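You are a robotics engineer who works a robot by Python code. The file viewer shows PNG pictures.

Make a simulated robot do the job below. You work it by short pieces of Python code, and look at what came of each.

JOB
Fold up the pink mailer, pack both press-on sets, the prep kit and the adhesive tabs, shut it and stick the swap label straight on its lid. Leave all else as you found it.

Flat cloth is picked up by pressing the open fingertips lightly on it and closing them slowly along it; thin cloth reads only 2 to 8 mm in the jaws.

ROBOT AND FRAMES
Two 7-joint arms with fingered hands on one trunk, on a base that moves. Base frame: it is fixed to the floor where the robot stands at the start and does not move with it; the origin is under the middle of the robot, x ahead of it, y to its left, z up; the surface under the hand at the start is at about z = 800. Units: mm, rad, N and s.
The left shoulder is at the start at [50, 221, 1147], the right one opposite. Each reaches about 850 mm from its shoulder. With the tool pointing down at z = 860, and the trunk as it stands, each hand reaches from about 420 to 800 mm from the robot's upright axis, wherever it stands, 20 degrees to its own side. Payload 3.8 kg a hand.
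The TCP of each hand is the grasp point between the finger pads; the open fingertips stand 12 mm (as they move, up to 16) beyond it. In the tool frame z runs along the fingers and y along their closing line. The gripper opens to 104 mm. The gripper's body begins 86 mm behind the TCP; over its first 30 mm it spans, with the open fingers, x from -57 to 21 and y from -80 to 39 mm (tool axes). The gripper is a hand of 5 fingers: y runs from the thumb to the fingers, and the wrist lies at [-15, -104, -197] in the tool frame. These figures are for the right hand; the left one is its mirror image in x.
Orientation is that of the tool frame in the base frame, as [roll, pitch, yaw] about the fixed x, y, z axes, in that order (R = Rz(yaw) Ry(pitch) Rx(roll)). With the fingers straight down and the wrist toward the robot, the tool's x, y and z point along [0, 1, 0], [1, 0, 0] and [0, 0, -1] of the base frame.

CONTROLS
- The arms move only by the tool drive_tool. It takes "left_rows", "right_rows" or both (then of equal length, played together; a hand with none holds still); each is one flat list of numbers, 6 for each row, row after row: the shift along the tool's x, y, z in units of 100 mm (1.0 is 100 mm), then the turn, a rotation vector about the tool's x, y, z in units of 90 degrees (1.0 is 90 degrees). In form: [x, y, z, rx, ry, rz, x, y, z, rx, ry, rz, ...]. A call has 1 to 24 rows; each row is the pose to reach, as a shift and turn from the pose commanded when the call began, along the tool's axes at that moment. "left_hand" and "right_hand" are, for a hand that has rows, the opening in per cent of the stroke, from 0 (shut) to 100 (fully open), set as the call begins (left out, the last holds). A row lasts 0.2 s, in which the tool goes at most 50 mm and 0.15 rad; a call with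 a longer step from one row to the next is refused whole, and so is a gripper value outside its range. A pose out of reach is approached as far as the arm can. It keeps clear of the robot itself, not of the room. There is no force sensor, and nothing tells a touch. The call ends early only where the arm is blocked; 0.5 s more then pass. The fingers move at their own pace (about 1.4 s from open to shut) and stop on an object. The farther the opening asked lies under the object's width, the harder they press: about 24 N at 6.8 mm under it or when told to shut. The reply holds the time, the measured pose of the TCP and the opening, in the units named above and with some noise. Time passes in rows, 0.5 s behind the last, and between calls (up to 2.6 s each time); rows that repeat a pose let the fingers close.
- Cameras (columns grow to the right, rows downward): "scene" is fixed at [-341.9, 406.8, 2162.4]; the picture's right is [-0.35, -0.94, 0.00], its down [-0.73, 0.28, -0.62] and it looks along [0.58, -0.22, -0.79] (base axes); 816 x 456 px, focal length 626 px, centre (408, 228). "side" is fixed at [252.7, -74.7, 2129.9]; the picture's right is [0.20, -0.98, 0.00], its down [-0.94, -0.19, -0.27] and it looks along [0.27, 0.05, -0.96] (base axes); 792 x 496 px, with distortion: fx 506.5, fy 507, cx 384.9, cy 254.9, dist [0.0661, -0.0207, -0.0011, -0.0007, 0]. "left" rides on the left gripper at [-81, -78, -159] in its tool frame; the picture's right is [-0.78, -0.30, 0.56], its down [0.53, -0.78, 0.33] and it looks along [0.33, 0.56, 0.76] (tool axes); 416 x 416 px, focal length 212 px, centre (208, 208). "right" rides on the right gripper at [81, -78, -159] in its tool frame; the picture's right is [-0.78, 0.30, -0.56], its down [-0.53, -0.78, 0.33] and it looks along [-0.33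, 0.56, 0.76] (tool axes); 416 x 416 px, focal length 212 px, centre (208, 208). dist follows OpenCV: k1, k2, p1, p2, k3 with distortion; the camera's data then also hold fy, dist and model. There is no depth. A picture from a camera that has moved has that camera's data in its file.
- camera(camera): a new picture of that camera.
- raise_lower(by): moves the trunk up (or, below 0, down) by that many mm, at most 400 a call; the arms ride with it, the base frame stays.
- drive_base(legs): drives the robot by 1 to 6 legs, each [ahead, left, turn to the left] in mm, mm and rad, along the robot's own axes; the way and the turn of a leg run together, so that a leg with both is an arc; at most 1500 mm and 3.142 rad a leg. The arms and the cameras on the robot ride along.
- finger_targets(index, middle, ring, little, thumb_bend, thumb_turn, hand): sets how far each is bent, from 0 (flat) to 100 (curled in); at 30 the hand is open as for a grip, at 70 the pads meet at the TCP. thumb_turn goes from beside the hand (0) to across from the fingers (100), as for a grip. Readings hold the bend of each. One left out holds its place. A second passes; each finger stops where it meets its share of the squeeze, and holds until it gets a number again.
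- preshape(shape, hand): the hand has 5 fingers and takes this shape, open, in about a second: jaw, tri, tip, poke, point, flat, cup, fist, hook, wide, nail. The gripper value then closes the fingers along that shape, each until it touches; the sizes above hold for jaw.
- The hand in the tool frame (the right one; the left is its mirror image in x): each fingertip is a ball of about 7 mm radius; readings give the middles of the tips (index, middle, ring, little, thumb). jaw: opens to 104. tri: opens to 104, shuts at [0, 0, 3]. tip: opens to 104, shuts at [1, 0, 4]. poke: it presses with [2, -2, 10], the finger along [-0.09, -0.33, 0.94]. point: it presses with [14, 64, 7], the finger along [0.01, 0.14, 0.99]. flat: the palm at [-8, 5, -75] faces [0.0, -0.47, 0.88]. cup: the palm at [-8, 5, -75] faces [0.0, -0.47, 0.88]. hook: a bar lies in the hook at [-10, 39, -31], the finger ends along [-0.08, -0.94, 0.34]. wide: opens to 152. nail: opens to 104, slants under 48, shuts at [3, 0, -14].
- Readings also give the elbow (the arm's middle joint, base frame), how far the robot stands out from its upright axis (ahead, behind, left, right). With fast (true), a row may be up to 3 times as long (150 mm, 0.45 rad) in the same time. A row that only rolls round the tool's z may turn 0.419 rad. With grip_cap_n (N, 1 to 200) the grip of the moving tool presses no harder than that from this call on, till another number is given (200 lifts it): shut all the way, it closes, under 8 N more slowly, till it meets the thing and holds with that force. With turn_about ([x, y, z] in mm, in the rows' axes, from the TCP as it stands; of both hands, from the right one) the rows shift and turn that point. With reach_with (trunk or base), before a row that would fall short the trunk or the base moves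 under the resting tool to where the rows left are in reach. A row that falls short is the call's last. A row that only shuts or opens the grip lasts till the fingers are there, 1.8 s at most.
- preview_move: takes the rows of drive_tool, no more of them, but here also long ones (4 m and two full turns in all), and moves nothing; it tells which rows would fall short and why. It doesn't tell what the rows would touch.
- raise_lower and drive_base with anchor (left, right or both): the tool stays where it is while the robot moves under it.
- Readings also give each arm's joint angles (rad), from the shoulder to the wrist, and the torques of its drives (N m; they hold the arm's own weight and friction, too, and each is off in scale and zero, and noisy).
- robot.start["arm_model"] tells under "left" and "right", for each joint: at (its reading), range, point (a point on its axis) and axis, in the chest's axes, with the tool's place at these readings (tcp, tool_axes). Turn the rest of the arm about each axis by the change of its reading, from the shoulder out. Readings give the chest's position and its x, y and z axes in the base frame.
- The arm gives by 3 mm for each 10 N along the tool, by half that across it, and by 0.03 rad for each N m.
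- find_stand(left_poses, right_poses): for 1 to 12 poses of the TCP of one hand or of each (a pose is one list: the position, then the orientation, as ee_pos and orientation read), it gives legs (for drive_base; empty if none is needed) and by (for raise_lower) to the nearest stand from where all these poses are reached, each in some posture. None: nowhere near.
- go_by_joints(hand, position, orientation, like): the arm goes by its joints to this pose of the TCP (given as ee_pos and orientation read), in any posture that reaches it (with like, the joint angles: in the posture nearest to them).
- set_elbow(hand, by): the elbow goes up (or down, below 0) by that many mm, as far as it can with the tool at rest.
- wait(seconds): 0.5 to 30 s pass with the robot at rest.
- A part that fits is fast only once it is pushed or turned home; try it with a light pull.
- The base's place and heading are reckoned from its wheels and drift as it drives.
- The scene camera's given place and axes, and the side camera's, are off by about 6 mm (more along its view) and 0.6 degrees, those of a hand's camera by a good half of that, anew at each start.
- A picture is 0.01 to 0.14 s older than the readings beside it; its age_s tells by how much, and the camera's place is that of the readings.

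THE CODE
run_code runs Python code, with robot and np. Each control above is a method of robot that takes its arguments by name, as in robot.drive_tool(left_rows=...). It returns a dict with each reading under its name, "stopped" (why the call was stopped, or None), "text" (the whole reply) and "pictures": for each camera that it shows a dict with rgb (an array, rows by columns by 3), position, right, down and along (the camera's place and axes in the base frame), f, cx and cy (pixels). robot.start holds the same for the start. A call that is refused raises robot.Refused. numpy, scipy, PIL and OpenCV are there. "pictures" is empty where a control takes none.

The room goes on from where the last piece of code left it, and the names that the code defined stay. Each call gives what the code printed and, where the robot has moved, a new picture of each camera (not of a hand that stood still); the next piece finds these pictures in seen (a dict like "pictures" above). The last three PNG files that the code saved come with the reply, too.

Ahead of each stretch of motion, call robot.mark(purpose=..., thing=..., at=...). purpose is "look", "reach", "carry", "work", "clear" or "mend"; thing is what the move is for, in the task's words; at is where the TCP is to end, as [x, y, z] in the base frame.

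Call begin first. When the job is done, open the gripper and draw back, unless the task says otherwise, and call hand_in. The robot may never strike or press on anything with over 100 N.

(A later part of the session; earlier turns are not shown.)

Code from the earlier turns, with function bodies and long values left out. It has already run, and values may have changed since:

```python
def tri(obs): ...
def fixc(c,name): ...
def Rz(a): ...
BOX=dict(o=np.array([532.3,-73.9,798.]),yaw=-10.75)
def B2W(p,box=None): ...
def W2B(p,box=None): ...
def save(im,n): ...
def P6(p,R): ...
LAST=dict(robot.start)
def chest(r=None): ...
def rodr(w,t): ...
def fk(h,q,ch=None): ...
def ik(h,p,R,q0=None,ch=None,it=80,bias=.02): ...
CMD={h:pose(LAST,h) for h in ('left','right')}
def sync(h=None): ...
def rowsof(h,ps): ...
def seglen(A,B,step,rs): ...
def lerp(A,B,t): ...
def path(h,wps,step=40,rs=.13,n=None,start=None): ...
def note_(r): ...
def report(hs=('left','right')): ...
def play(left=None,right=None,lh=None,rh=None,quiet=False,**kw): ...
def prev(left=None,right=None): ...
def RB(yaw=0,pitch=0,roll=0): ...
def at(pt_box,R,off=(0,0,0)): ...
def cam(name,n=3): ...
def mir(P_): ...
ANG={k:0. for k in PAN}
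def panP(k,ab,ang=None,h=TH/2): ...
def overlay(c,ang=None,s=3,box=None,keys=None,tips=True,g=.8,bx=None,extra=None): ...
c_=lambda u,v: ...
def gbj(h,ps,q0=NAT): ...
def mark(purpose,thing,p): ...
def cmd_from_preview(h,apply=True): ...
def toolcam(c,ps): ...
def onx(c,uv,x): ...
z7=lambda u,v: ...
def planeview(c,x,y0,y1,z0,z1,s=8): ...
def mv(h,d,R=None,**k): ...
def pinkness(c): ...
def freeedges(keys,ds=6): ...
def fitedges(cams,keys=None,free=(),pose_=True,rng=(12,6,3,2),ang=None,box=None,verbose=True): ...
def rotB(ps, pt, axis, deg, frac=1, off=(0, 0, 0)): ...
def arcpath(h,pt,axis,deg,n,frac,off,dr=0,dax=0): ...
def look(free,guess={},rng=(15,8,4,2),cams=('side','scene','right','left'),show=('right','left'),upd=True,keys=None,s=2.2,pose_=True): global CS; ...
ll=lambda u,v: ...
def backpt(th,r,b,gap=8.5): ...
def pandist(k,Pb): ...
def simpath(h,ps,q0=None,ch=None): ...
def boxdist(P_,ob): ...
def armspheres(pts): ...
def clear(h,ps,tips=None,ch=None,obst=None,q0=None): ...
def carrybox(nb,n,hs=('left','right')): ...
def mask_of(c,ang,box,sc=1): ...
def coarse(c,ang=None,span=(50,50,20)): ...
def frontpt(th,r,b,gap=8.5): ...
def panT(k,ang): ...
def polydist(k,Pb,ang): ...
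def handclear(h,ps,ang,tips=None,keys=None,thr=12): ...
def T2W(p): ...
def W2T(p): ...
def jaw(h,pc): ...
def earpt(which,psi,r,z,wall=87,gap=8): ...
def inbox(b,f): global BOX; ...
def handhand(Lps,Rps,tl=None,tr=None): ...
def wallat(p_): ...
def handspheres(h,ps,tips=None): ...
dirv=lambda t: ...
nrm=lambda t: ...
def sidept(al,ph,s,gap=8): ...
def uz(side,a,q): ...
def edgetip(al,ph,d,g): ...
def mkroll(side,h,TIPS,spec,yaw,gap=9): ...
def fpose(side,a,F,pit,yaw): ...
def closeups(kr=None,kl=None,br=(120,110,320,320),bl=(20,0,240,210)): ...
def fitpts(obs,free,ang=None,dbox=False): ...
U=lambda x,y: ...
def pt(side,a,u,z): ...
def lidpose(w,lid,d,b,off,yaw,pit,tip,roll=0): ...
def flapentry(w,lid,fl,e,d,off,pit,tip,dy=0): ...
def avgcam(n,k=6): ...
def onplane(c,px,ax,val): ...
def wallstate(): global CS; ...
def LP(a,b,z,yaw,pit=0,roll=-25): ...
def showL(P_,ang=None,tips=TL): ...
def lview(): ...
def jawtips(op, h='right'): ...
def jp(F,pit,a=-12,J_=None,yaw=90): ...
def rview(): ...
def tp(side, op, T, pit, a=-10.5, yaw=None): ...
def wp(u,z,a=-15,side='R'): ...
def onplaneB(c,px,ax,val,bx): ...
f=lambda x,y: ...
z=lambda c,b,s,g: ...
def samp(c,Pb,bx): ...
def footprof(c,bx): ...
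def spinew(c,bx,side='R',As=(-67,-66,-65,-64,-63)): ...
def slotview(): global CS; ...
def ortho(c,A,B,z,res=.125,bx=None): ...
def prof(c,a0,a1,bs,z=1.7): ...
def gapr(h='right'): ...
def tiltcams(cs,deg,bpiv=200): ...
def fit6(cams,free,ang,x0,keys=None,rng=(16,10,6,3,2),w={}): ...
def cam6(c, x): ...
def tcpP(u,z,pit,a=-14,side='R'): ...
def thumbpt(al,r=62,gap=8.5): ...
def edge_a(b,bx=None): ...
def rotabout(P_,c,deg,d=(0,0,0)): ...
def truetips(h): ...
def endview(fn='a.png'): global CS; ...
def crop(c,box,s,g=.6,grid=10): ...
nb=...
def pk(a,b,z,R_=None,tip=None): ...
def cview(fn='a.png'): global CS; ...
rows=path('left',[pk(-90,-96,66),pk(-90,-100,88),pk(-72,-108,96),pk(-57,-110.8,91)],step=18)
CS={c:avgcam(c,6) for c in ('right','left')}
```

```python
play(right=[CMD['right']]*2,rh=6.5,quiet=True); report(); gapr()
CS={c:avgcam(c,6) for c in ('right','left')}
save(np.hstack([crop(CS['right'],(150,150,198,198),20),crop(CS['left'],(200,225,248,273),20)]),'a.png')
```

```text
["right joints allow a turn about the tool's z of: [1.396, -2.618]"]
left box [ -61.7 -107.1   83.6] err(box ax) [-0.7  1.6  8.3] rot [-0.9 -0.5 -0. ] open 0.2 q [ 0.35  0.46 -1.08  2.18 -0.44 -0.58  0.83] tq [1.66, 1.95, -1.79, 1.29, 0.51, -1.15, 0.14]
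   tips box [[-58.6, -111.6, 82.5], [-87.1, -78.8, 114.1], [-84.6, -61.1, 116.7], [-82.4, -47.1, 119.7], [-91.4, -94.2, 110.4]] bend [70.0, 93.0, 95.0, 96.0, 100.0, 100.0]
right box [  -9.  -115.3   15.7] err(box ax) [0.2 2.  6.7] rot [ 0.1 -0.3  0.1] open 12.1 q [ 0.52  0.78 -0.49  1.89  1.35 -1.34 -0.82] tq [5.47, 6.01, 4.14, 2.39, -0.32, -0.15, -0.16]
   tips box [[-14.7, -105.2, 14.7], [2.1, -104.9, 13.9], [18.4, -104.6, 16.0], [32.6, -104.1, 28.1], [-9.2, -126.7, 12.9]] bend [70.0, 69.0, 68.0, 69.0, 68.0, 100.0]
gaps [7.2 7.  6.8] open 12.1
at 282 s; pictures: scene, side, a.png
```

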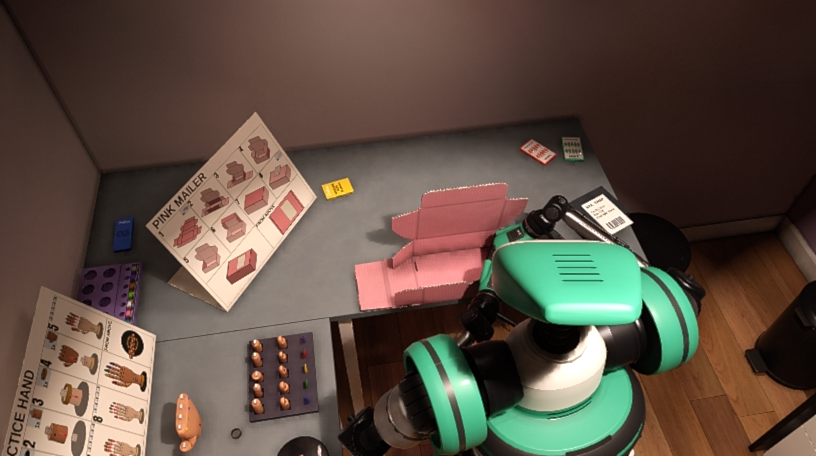

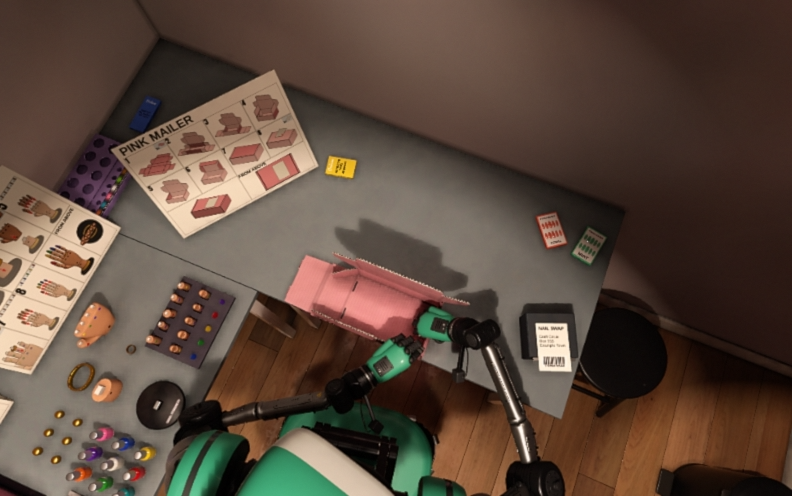

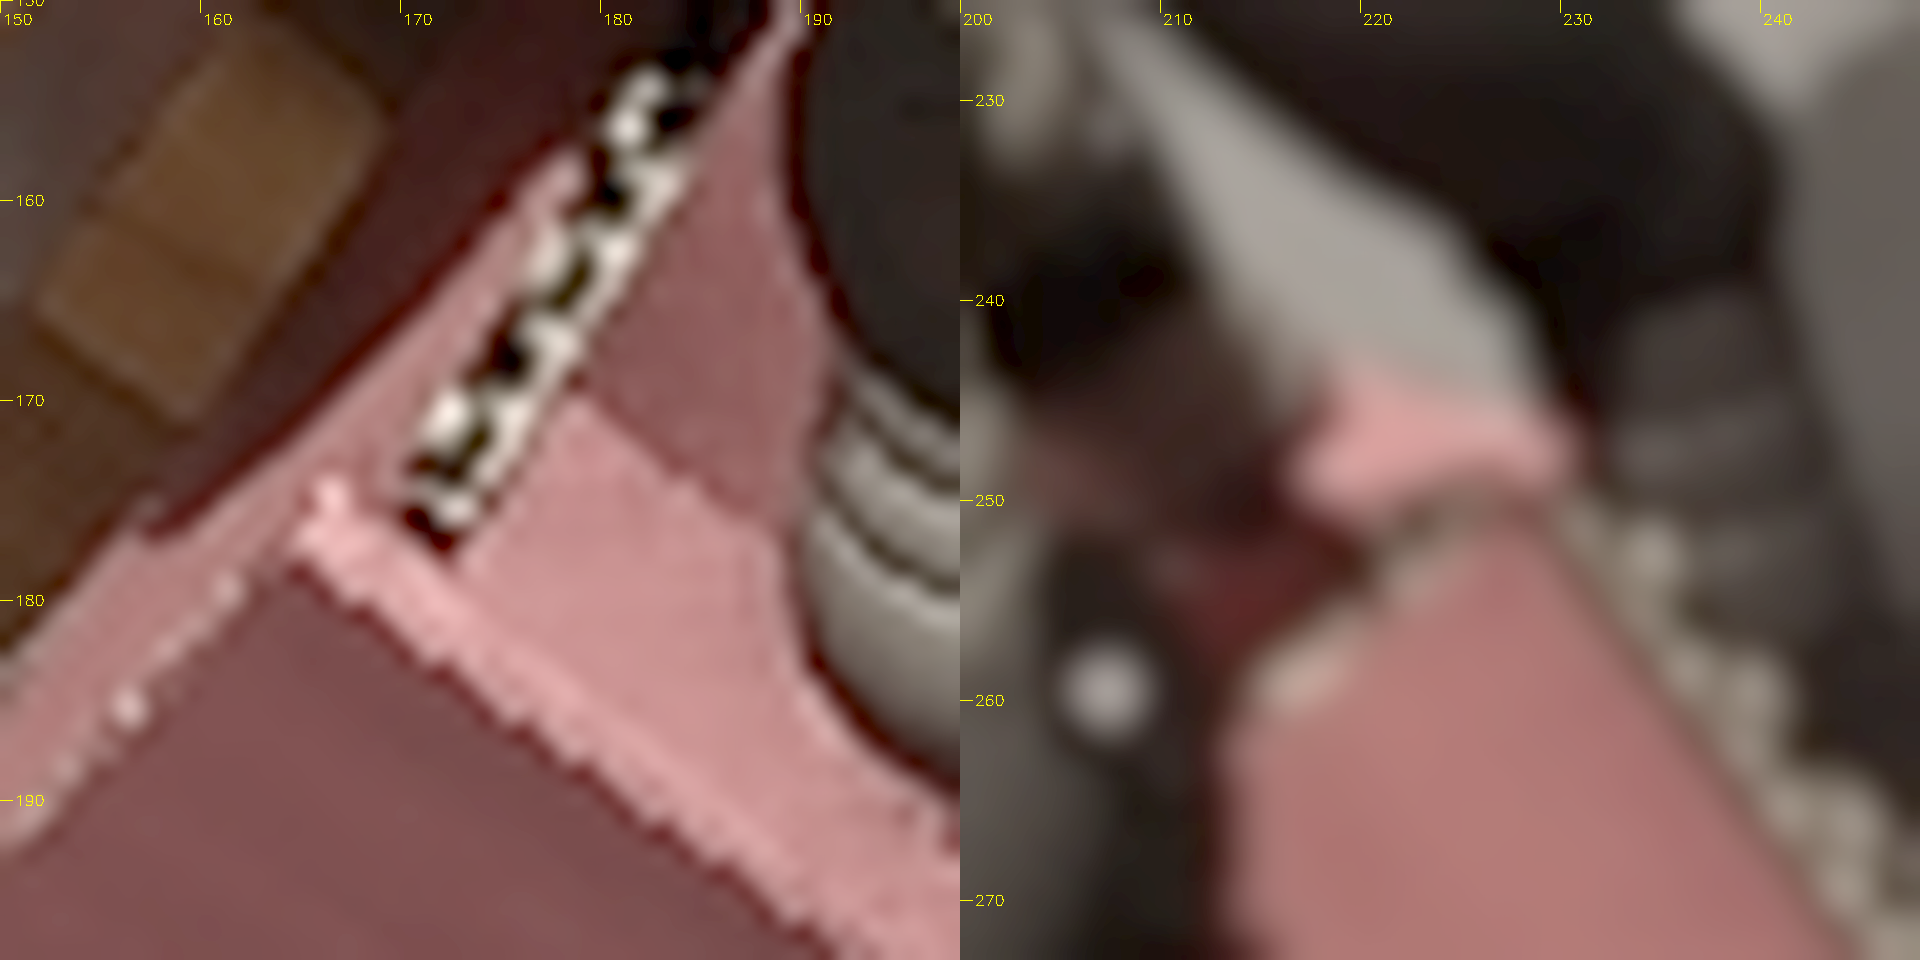

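```python
play(right=mv('right',(0,0,14),n=3),rh=20,quiet=True); report(); gapr()
CS={c:avgcam(c,6) for c in ('right','left','side')}
save(np.hstack([crop(CS['right'],(110,130,230,250),8,grid=20),crop(CS['left'],(200,225,248,273),20)]),'a.png')
save(crop(CS['side'],(380,295,470,375),12,g=.6,grid=20),'b.png')
```

```text
["right joints allow a turn about the tool's z of: [1.745, -2.618]"]
left box [ -60.6 -107.    83.7] err(box ax) [0.4 1.7 8.4] rot [-0.9 -0.5 -0. ] open 0.2 q [ 0.35  0.46 -1.08  2.18 -0.44 -0.58  0.83] tq [1.6, 3.06, -2.18, 2.11, 0.62, -1.07, 0.2]
   tips box [[-60.1, -110.5, 82.1], [-86.0, -78.7, 114.2], [-83.5, -61.0, 116.8], [-81.3, -47.0, 119.8], [-90.3, -94.1, 110.5]] bend [70.0, 93.0, 95.0, 96.0, 100.0, 100.0]
right box [ -10.1 -118.    23.4] err(box ax) [-0.9 -0.7  0.4] rot [-0.1  0.1  0.1] open 30.8 q [ 0.53  0.79 -0.49  1.91  1.36 -1.36 -0.8 ] tq [9.72, 4.15, 7.01, 4.31, 0.54, 0.45, -0.07]
   tips box [[-16.7, -92.8, 19.2], [0.3, -97.5, 20.1], [17.1, -95.2, 23.9], [31.7, -94.2, 35.2], [-9.1, -141.2, 20.5]] bend [56.0, 60.0, 59.0, 59.0, 58.0, 100.0]
gaps [34.2 29.  30.7] open 30.8
at 283 s; pictures: scene, right, side, a.png, b.png
```

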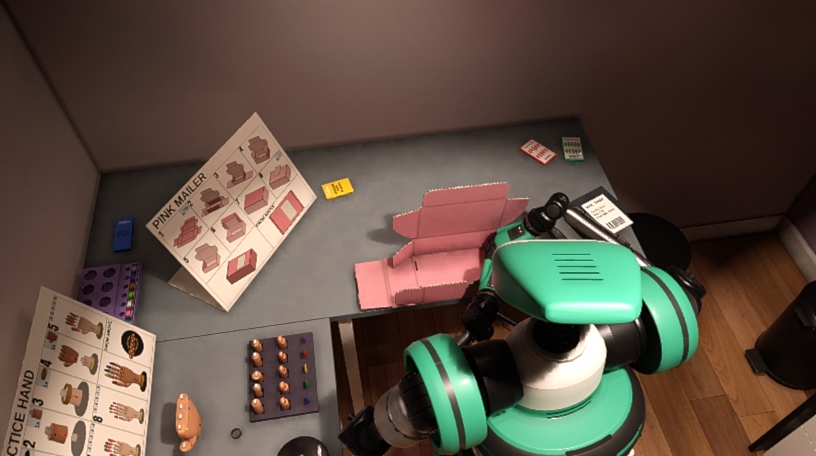

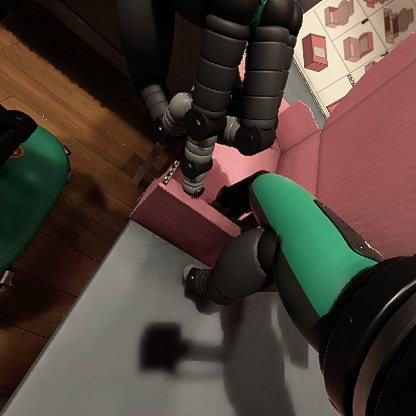

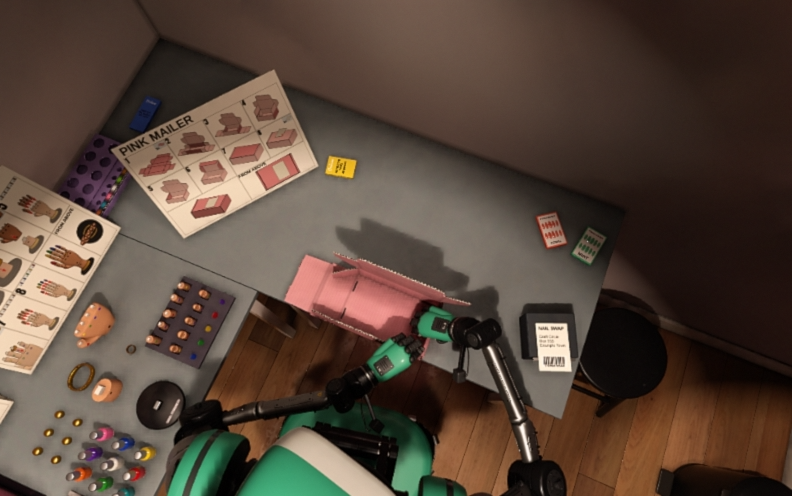

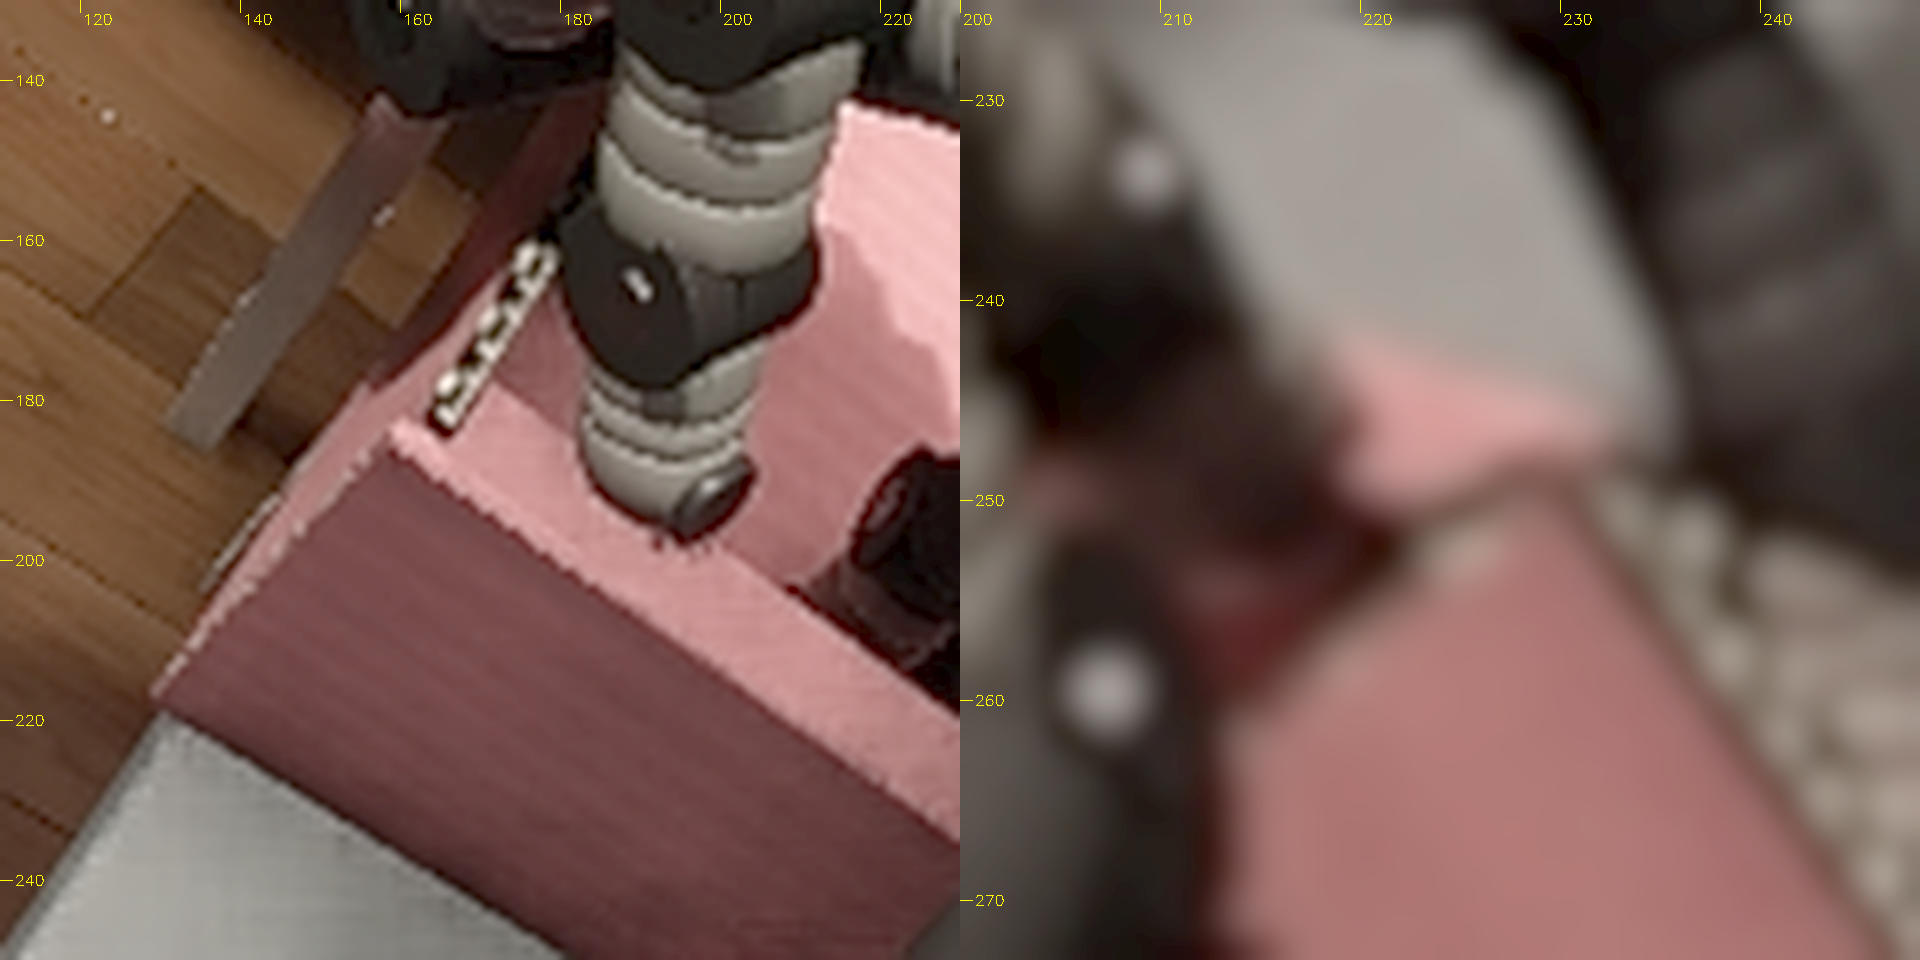

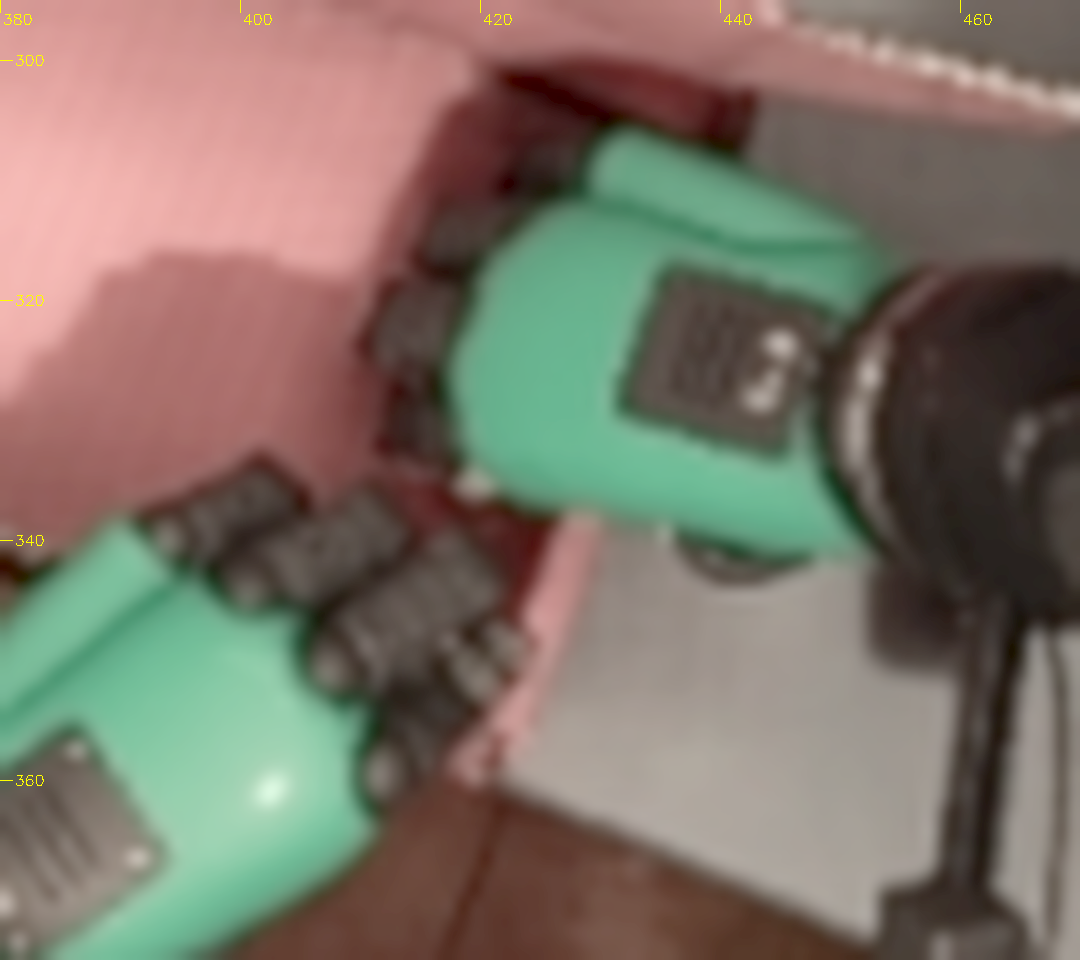

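```python
mark('clear','top of the right wall of the mailer',B2W((-58,-105,105)))
rows=mv('left',(0,0,9),n=3); rows+=path('left',[(rows[-1][0]+Rz(BOX['yaw'])@[-3,8,18],rows[-1][1])],n=1,start=rows[-1])
play(left=rows,quiet=True); report(); gapr()
CS={c:avgcam(c,6) for c in ('right','left','side')}
save(np.hstack([crop(CS['right'],(110,130,230,250),8,grid=20),crop(CS['left'],(200,235,290,325),960/90)]),'a.png')
save(crop(CS['side'],(380,295,470,375),12,g=.6,grid=20),'b.png')
```

```text
["left joints allow a turn about the tool's z of: [2.793, -0.698]"]
left box [ -64.6 -100.3  103. ] err(box ax) [-0.6  0.4  0.7] rot [-0.1  0.2  0.1] open 0.2 q [ 0.39  0.49 -1.08  2.25 -0.36 -0.65  0.8 ] tq [6.68, -0.73, 1.85, 7.71, -0.56, 0.57, 0.27]
   tips box [[-67.3, -102.6, 99.8], [-89.6, -72.4, 134.2], [-87.2, -54.7, 136.9], [-84.9, -40.7, 140.0], [-94.7, -88.1, 129.1]] bend [72.0, 93.0, 95.0, 96.0, 100.0, 100.0]
right box [  -9.6 -117.9   23.4] err(box ax) [-0.5 -0.6  0.4] rot [-0.   0.1  0.1] open 31.4 q [ 0.53  0.79 -0.49  1.91  1.36 -1.36 -0.8 ] tq [9.23, 4.59, 7.23, 4.03, 0.47, 0.35, -0.06]
   tips box [[-16.2, -96.6, 19.7], [0.2, -95.2, 19.4], [18.3, -93.9, 23.5], [31.3, -91.9, 34.7], [-9.2, -142.3, 20.4]] bend [59.0, 58.0, 58.0, 58.0, 58.0, 100.0]
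gaps [31.5 32.4 33.1] open 31.4
at 285 s; pictures: scene, left, side, a.png, b.png
```

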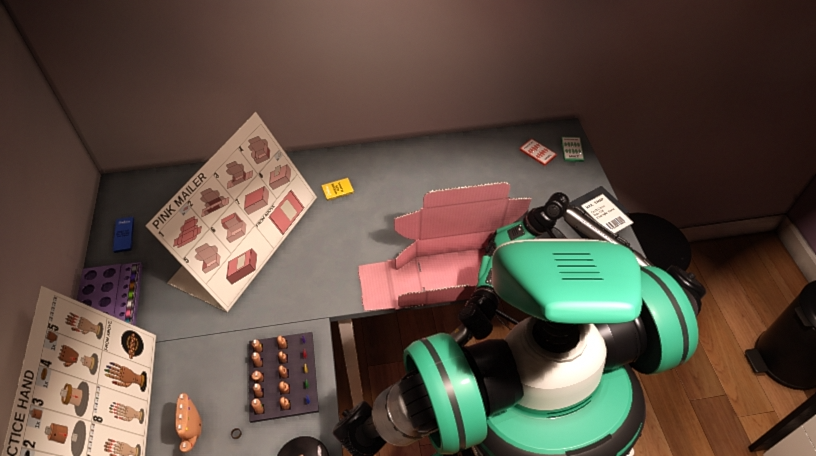

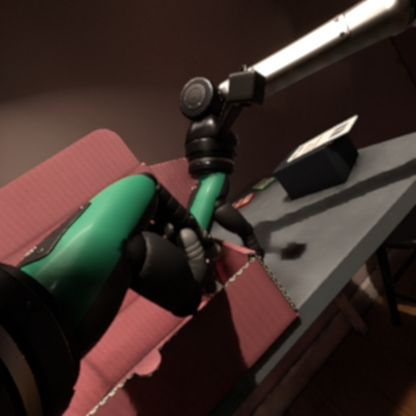

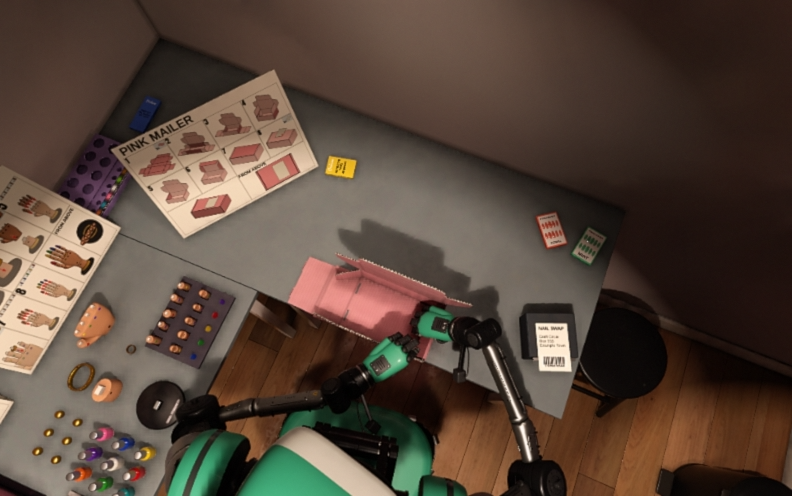

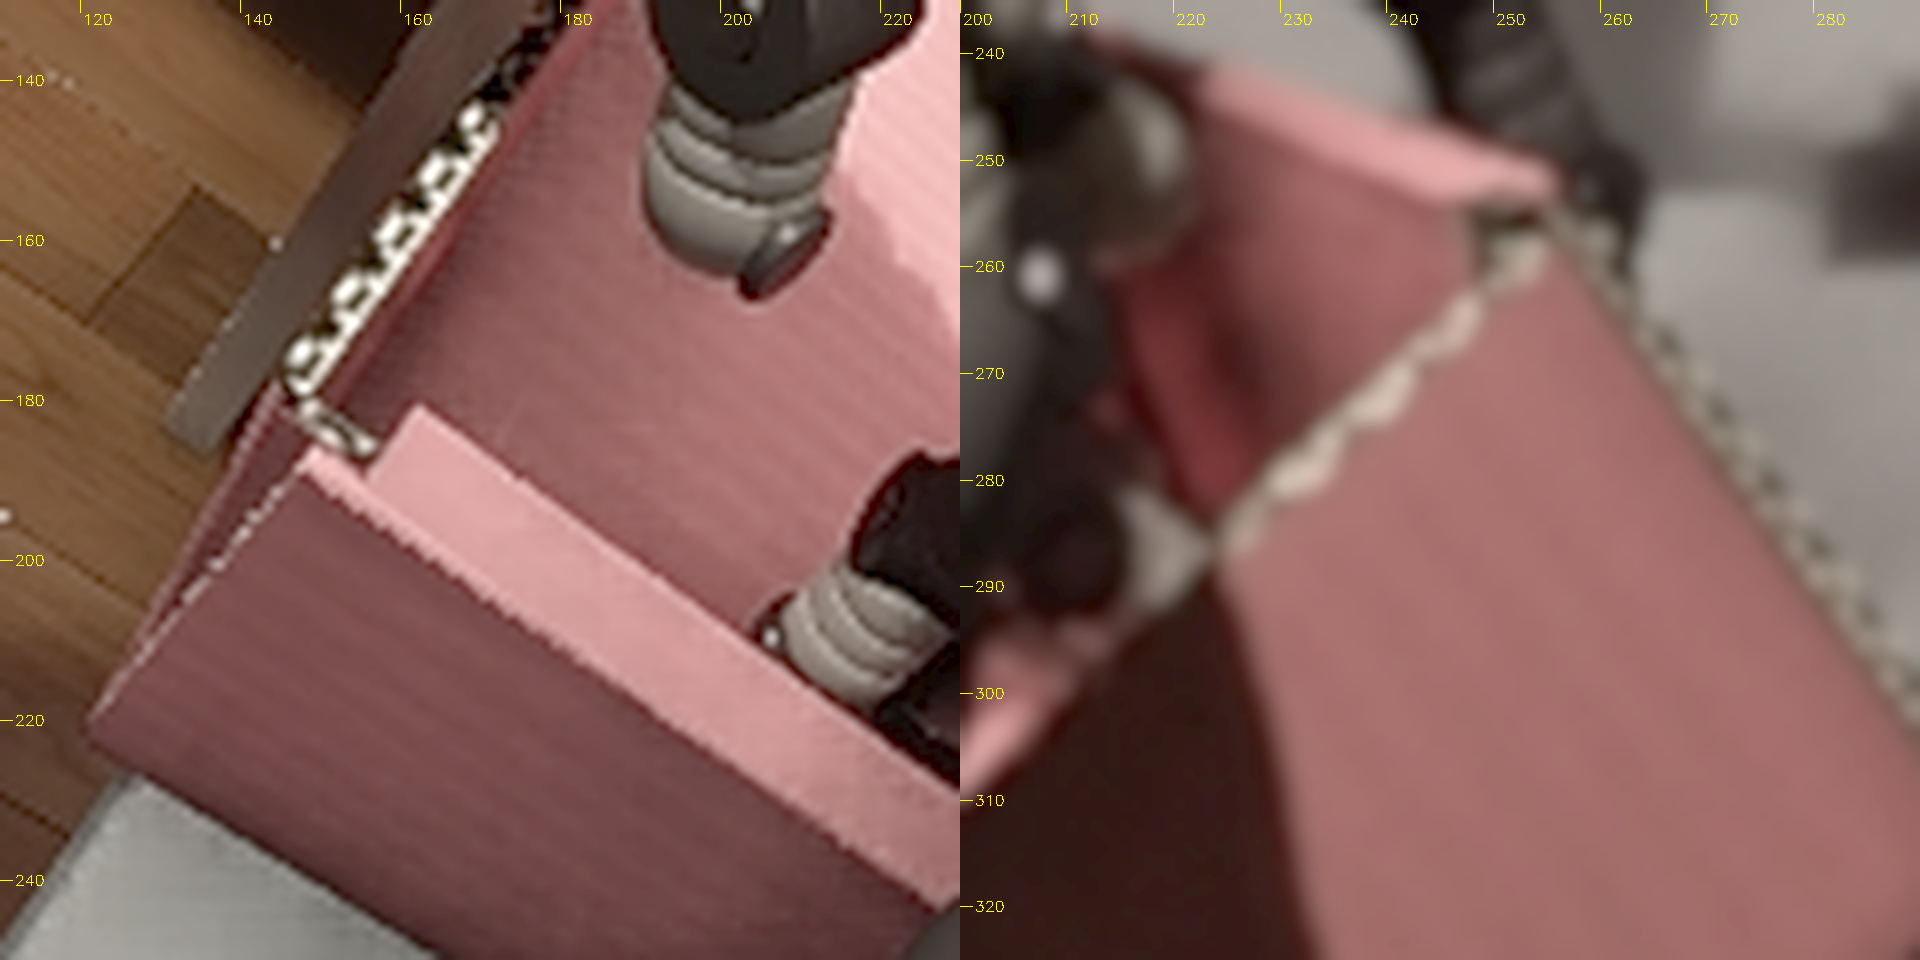

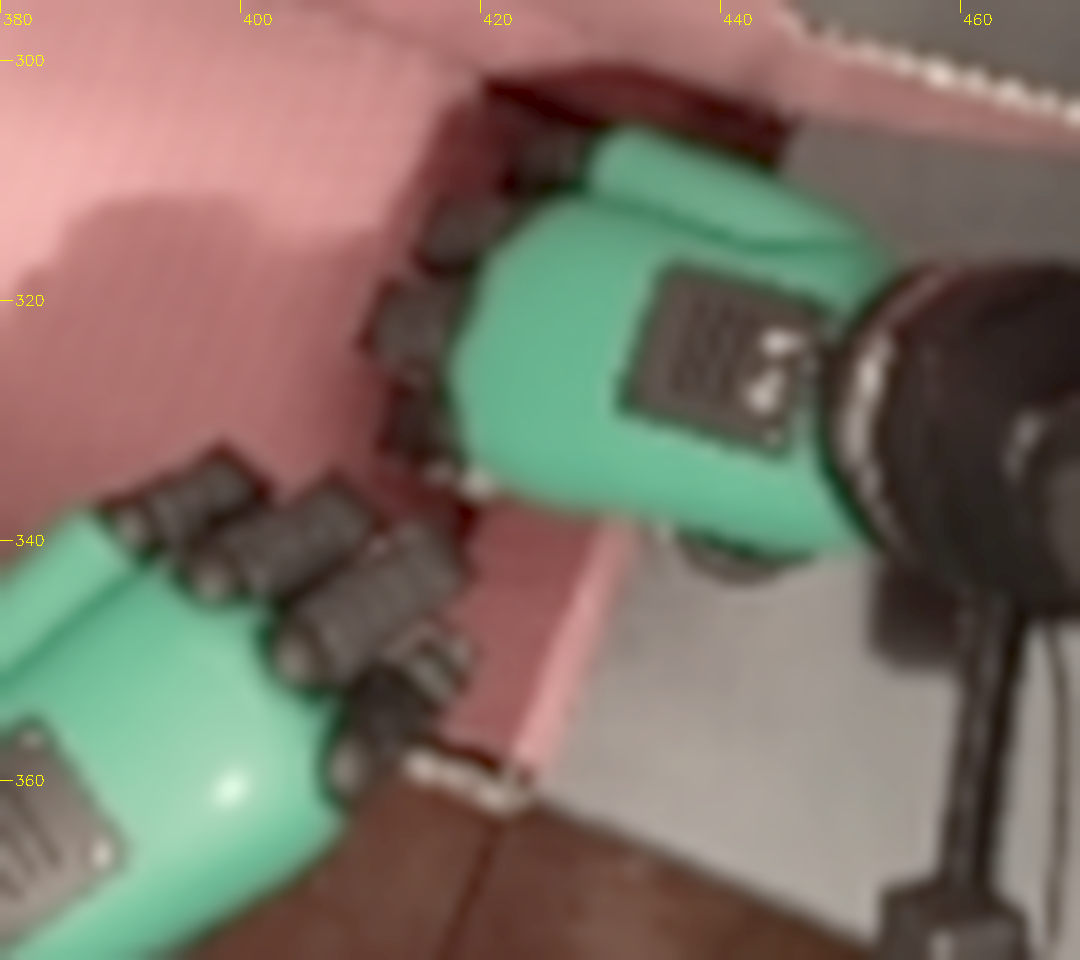

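```python
CS={c:avgcam(c,8) for c in ('side','scene','right','left')}
b0={'o':B2W((-3,-6,0)),'yaw':BOX['yaw']}
A1={**ANG,'front':85,'outR':87,'spR':75,'inR':92}
nb2,na=fitedges([CS[k] for k in ('side','scene')],free=['front','back','lid','beL','feL','flL','flR','tuck'],ang=A1,box=b0,rng=(8,6,4,3,2))
print('shift of right wall centre',W2B(B2W((0,-118.5,0),nb2),nb).round(1))
BOX.update(nb2); BOX['o']=B2W((2,-1,0)); ANG.update(na); ANG['front']=86.5
for nm,ur,ul in (('inner corner',(162.3,180.5),(246,254.3)),('outer wall corner',(148,187.3),(256.5,253.5)),('front wall corner',(146.5,178),(255,257))):
    X,e=tri([(CS['right'],np.array(ur)),(CS['left'],np.array(ul))]); print(nm,W2B(X).round(1),e)
report()
save(np.hstack([overlay(CS['right'],s=6,box=(100,130,260,290),g=.6,keys=['outR','spR','front']),overlay(CS['left'],s=6,box=(170,190,330,350),g=.6,keys=['outR','spR','inR','front'])]),'a.png')
```

```text
fit [463.3 -43.6 798. ] -11.31 {'front': np.float64(82.6), 'back': np.float64(90.9), 'lid': np.float64(5.5), 'beL': np.float64(35.0), 'feL': np.float64(2.0), 'flL': np.float64(-1.2), 'flR': np.float64(-6.7), 'tuck': np.float64(0.9)} n [191, 216] med 0.21
shift of right wall centre [  -2.2 -127.     0. ]
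inner corner [ -74.  -112.3   79.9] [array([ 0.4, -0.2]), array([0.3, 0. ])]
outer wall corner [ -78.3 -119.3   75.8] [array([ 0.6, -0.3]), array([ 0.4, -0. ])]
front wall corner [ -82.1 -115.1   76.4] [array([ 0.3, -0.2]), array([ 0.3, -0. ])]
left box [-62.6 -92.2 103. ] err(box ax) [-0.6  0.4  0.7] rot [-0.1  0.2  0.1] open 0.2 q [ 0.39  0.49 -1.08  2.25 -0.36 -0.65  0.8 ] tq [6.68, -0.73, 1.85, 7.71, -0.56, 0.57, 0.27]
   tips box [[-65.3, -94.5, 99.8], [-87.8, -64.4, 134.2], [-85.4, -46.7, 136.9], [-83.3, -32.7, 140.0], [-92.8, -80.2, 129.1]] bend [72.0, 93.0, 95.0, 96.0, 100.0, 100.0]
right box [  -7.5 -109.4   23.4] err(box ax) [-0.4 -0.6  0.4] rot [-0.   0.1  0.1] open 31.4 q [ 0.53  0.79 -0.49  1.91  1.36 -1.36 -0.8 ] tq [9.23, 4.59, 7.23, 4.03, 0.47, 0.35, -0.06]
   tips box [[-14.2, -88.2, 19.7], [2.2, -86.6, 19.4], [20.3, -85.2, 23.5], [33.3, -83.1, 34.7], [-6.9, -133.8, 20.4]] bend [59.0, 58.0, 58.0, 58.0, 58.0, 100.0]
at 285 s; pictures: a.png
```

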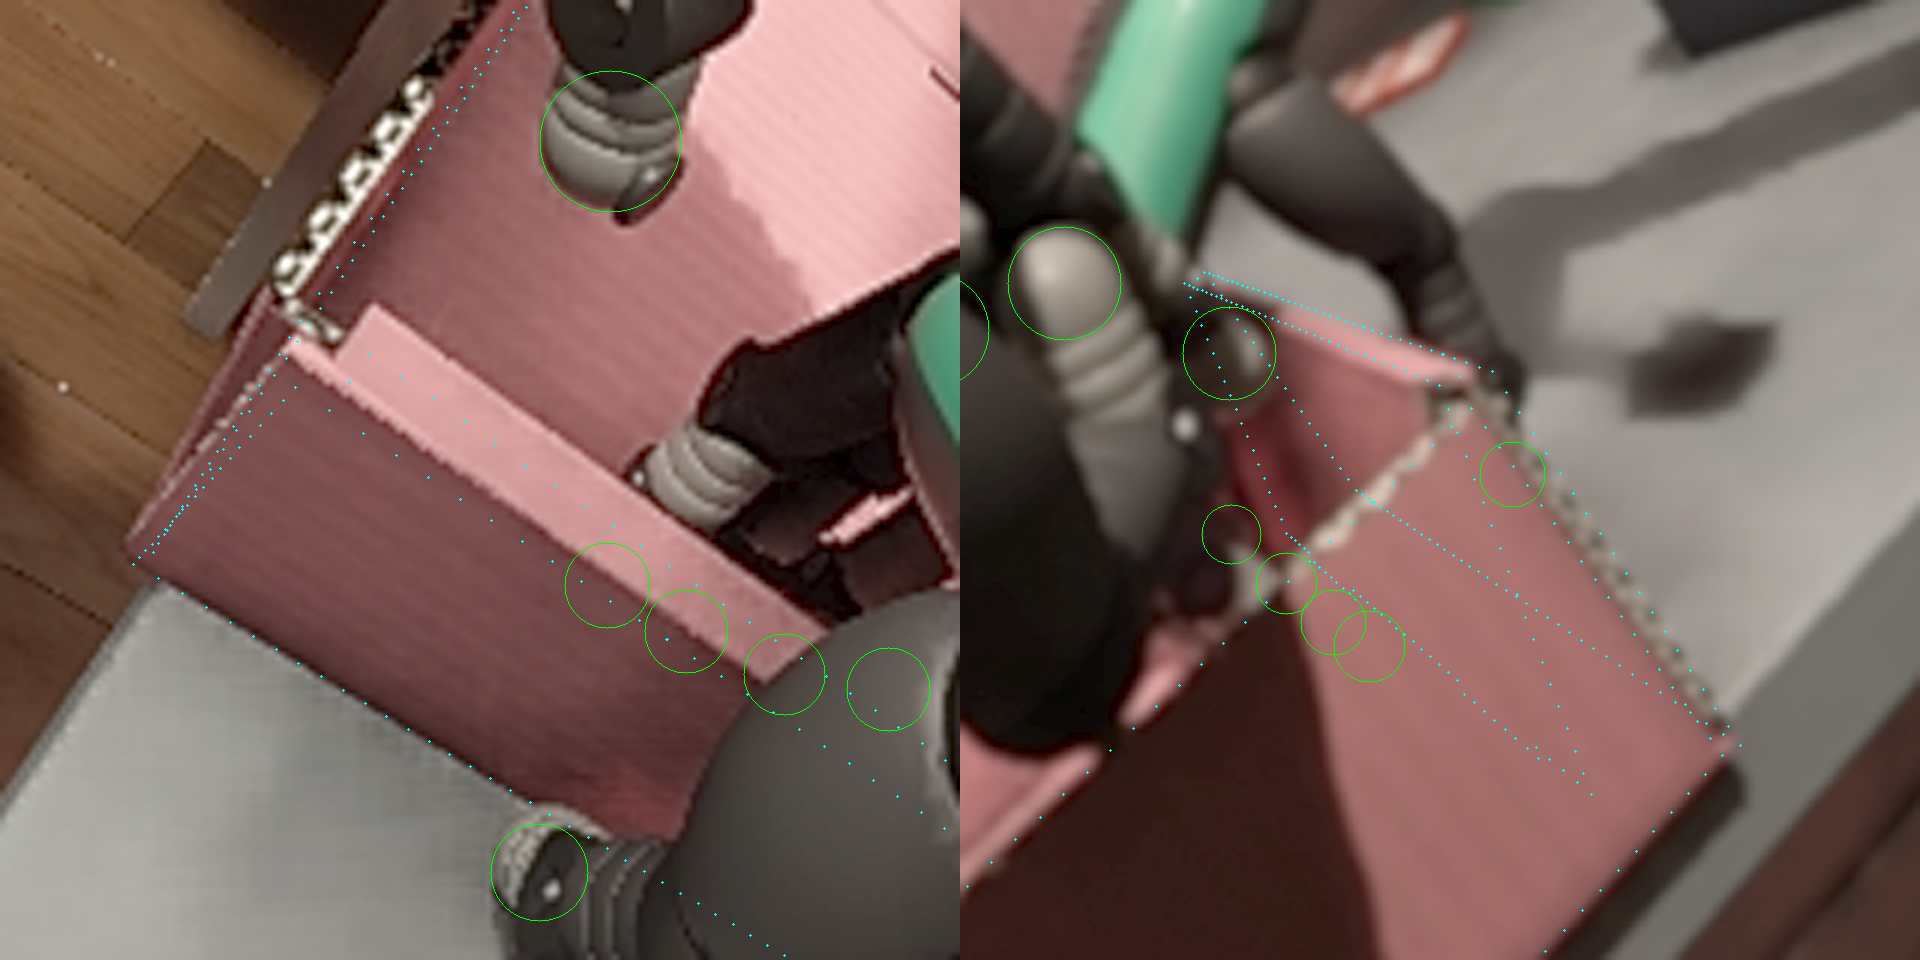

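```python
BOX['o']=B2W((-2,0,0))
mark('mend','right inner wall of the mailer',B2W((-6,-112,14)))
play(left=mv('left',(-8,-6,7),n=3),right=path('right',[(B2W((-5,-111.5,15)),RB(90,0))],n=3),rh=11,quiet=True)
note_(robot.finger_targets(thumb_bend=50,thumb_turn=88,hand='left')); report(); gapr()
print(LAST['left_fingertips'])
TT=truetips('left'); p,R=CMD['left']; tl=(TT-p)@R; print(tl.round(1).tolist())
CS={c:avgcam(c,6) for c in ('right','left')}
save(np.hstack([overlay(CS['right'],s=6,box=(80,90,240,250),g=.6,keys=['outR','spR','front']),overlay(CS['left'],s=6,box=(170,190,330,350),g=.6,keys=['outR','spR','inR','front'])]),'a.png')
```

```text
["left joints allow a turn about the tool's z of: [2.618, -0.698]", "right joints allow a turn about the tool's z of: [1.396, -2.618]"]
left box [-66.8 -97.6 110. ] err(box ax) [1.2 1.  0.7] rot [-0.1  0.2  0.2] open 12.2 q [ 0.4   0.48 -1.11  2.27 -0.38 -0.69  0.81] tq [6.1, -0.47, 1.19, 7.52, -0.64, 0.68, 0.22]
   tips box [[-68.9, -99.3, 106.9], [-92.0, -69.9, 141.2], [-89.7, -52.2, 143.9], [-87.6, -38.2, 147.0], [-92.9, -102.0, 94.5]] bend [72.0, 93.0, 95.0, 96.0, 50.0, 94.0]
right box [  -4.1 -111.    17.9] err(box ax) [0.9 0.5 2.9] rot [ 0.2 -0.   0.2] open 17.3 q [ 0.5   0.8  -0.48  1.92  1.34 -1.33 -0.78] tq [7.7, 4.97, 5.74, 3.49, 0.37, 0.28, -0.12]
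   tips box [[-9.9, -95.6, 13.6], [6.7, -94.7, 14.2], [22.6, -95.1, 17.3], [38.1, -92.9, 29.8], [-3.6, -127.4, 14.3]] bend [64.0, 63.0, 64.0, 64.0, 63.0, 100.0]
gaps [17.4 18.3 17.8] open 17.3
[[-2.5, -2.8, 1.6], [9.4, -3.6, -47.7], [25.5, -7.1, -55.1], [38.4, -9.0, -61.5], [-17.9, -24.8, -2.8]]
[[-2.3, -2.9, 1.8], [8.7, -2.5, -47.3], [25.7, -6.3, -55.4], [38.5, -8.8, -60.7], [-16.9, -25.6, -2.6]]
at 288 s; pictures: scene, right, left, side, a.png
```

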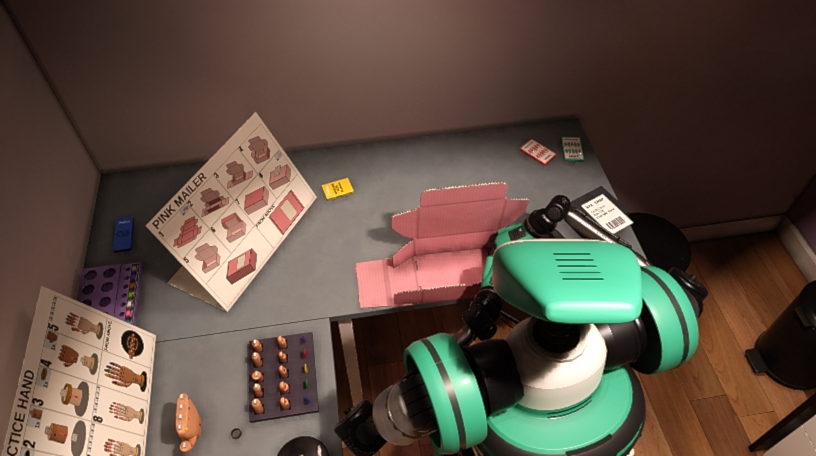

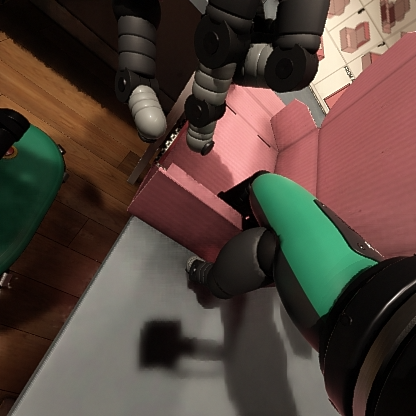

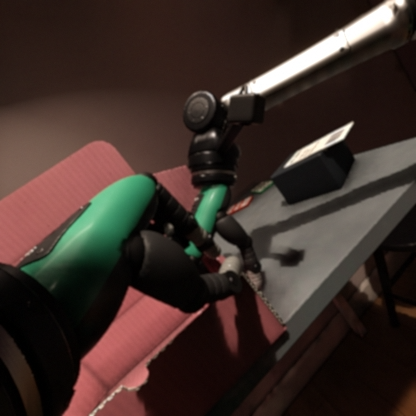

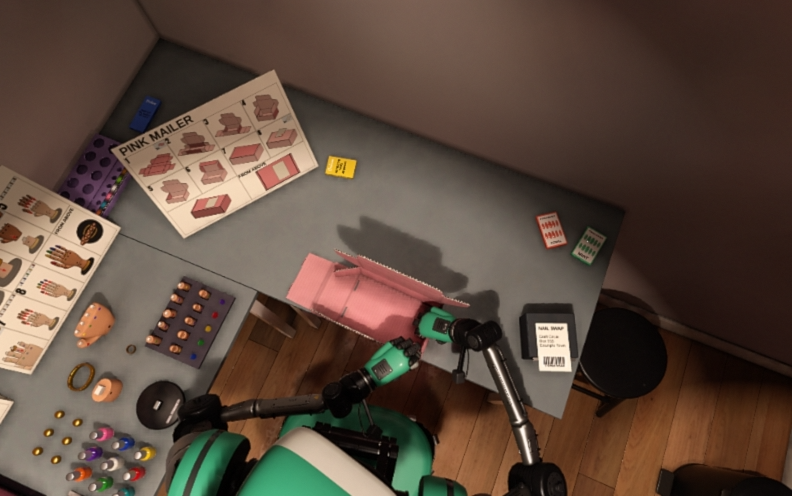

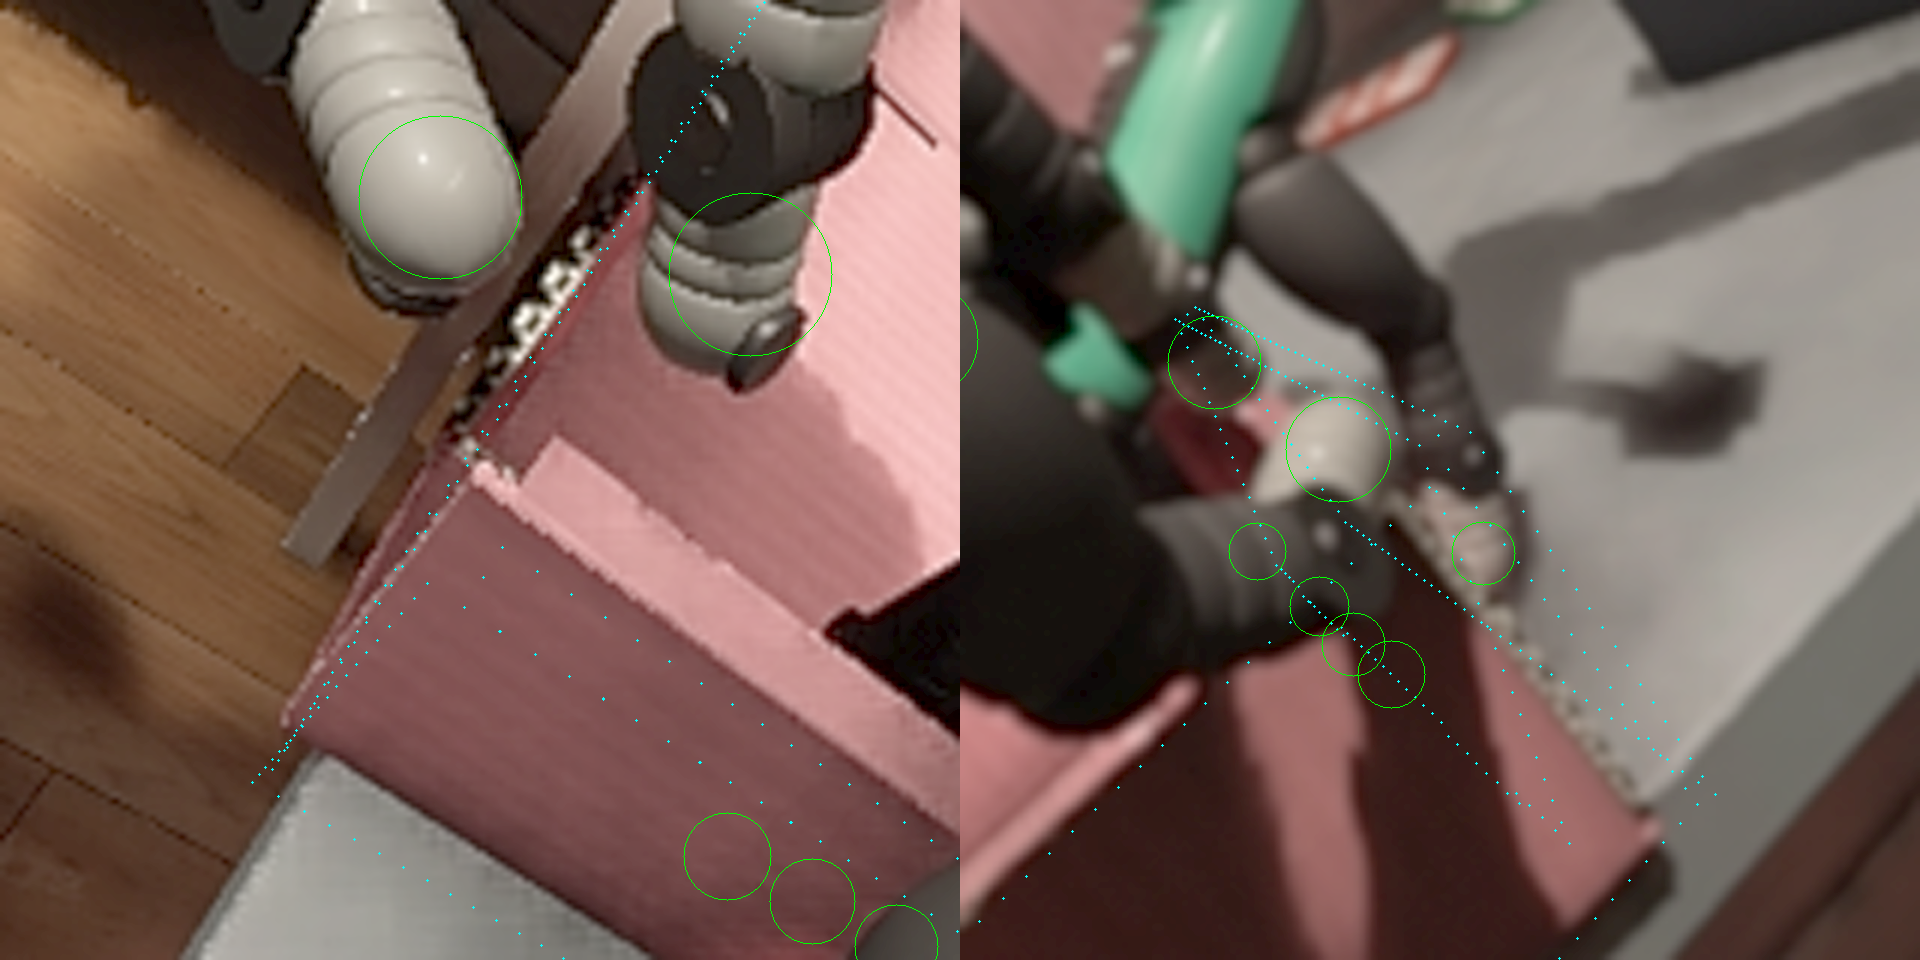

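```python
CS={c:avgcam(c,6) for c in ('side','scene','right','left')}
b0={'o':B2W((5,5,0)),'yaw':BOX['yaw']-3}
A1={**ANG,'front':85,'outR':88,'spR':68,'inR':105}
nb2,na=fitedges([CS[k] for k in ('side','scene')],free=['front','back','lid','beL','feL','flL','flR','tuck'],ang=A1,box=b0,rng=(12,8,6,4,3,2))
print('right wall centre',W2B(B2W((0,-118.5,0),nb2)).round(1))
x6,a6=fit6([CS[k] for k in ('side','scene','right')],['front','back','lid'],na,[*nb2['o'],0,0,nb2['yaw']])
save(np.hstack([overlay(CS['right'],na,s=3.5,box=(100,50,380,320),g=.7,bx=nb2),overlay(CS['side'],na,s=945/140,box=(330,240,475,380),g=.8,tips=False,bx=nb2)[:945]]),'a.png')
```

```text
fit [465.9 -36.7 798. ] -13.1 {'front': np.float64(83.7), 'back': np.float64(90.2), 'lid': np.float64(5.8), 'beL': np.float64(31.3), 'feL': np.float64(2.0), 'flL': np.float64(-0.2), 'flR': np.float64(-7.4), 'tuck': np.float64(1.3)} n [170, 230] med 0.22
right wall centre [  -2.5 -110.2    0. ]
fit6 [ 4.661e+02 -3.570e+01  7.947e+02  2.000e-01 -2.000e+00 -1.320e+01] {'front': 89.6, 'back': 88.0, 'lid': 5.8} [148, 228, 67] 0.3
at 288 s; pictures: a.png
```

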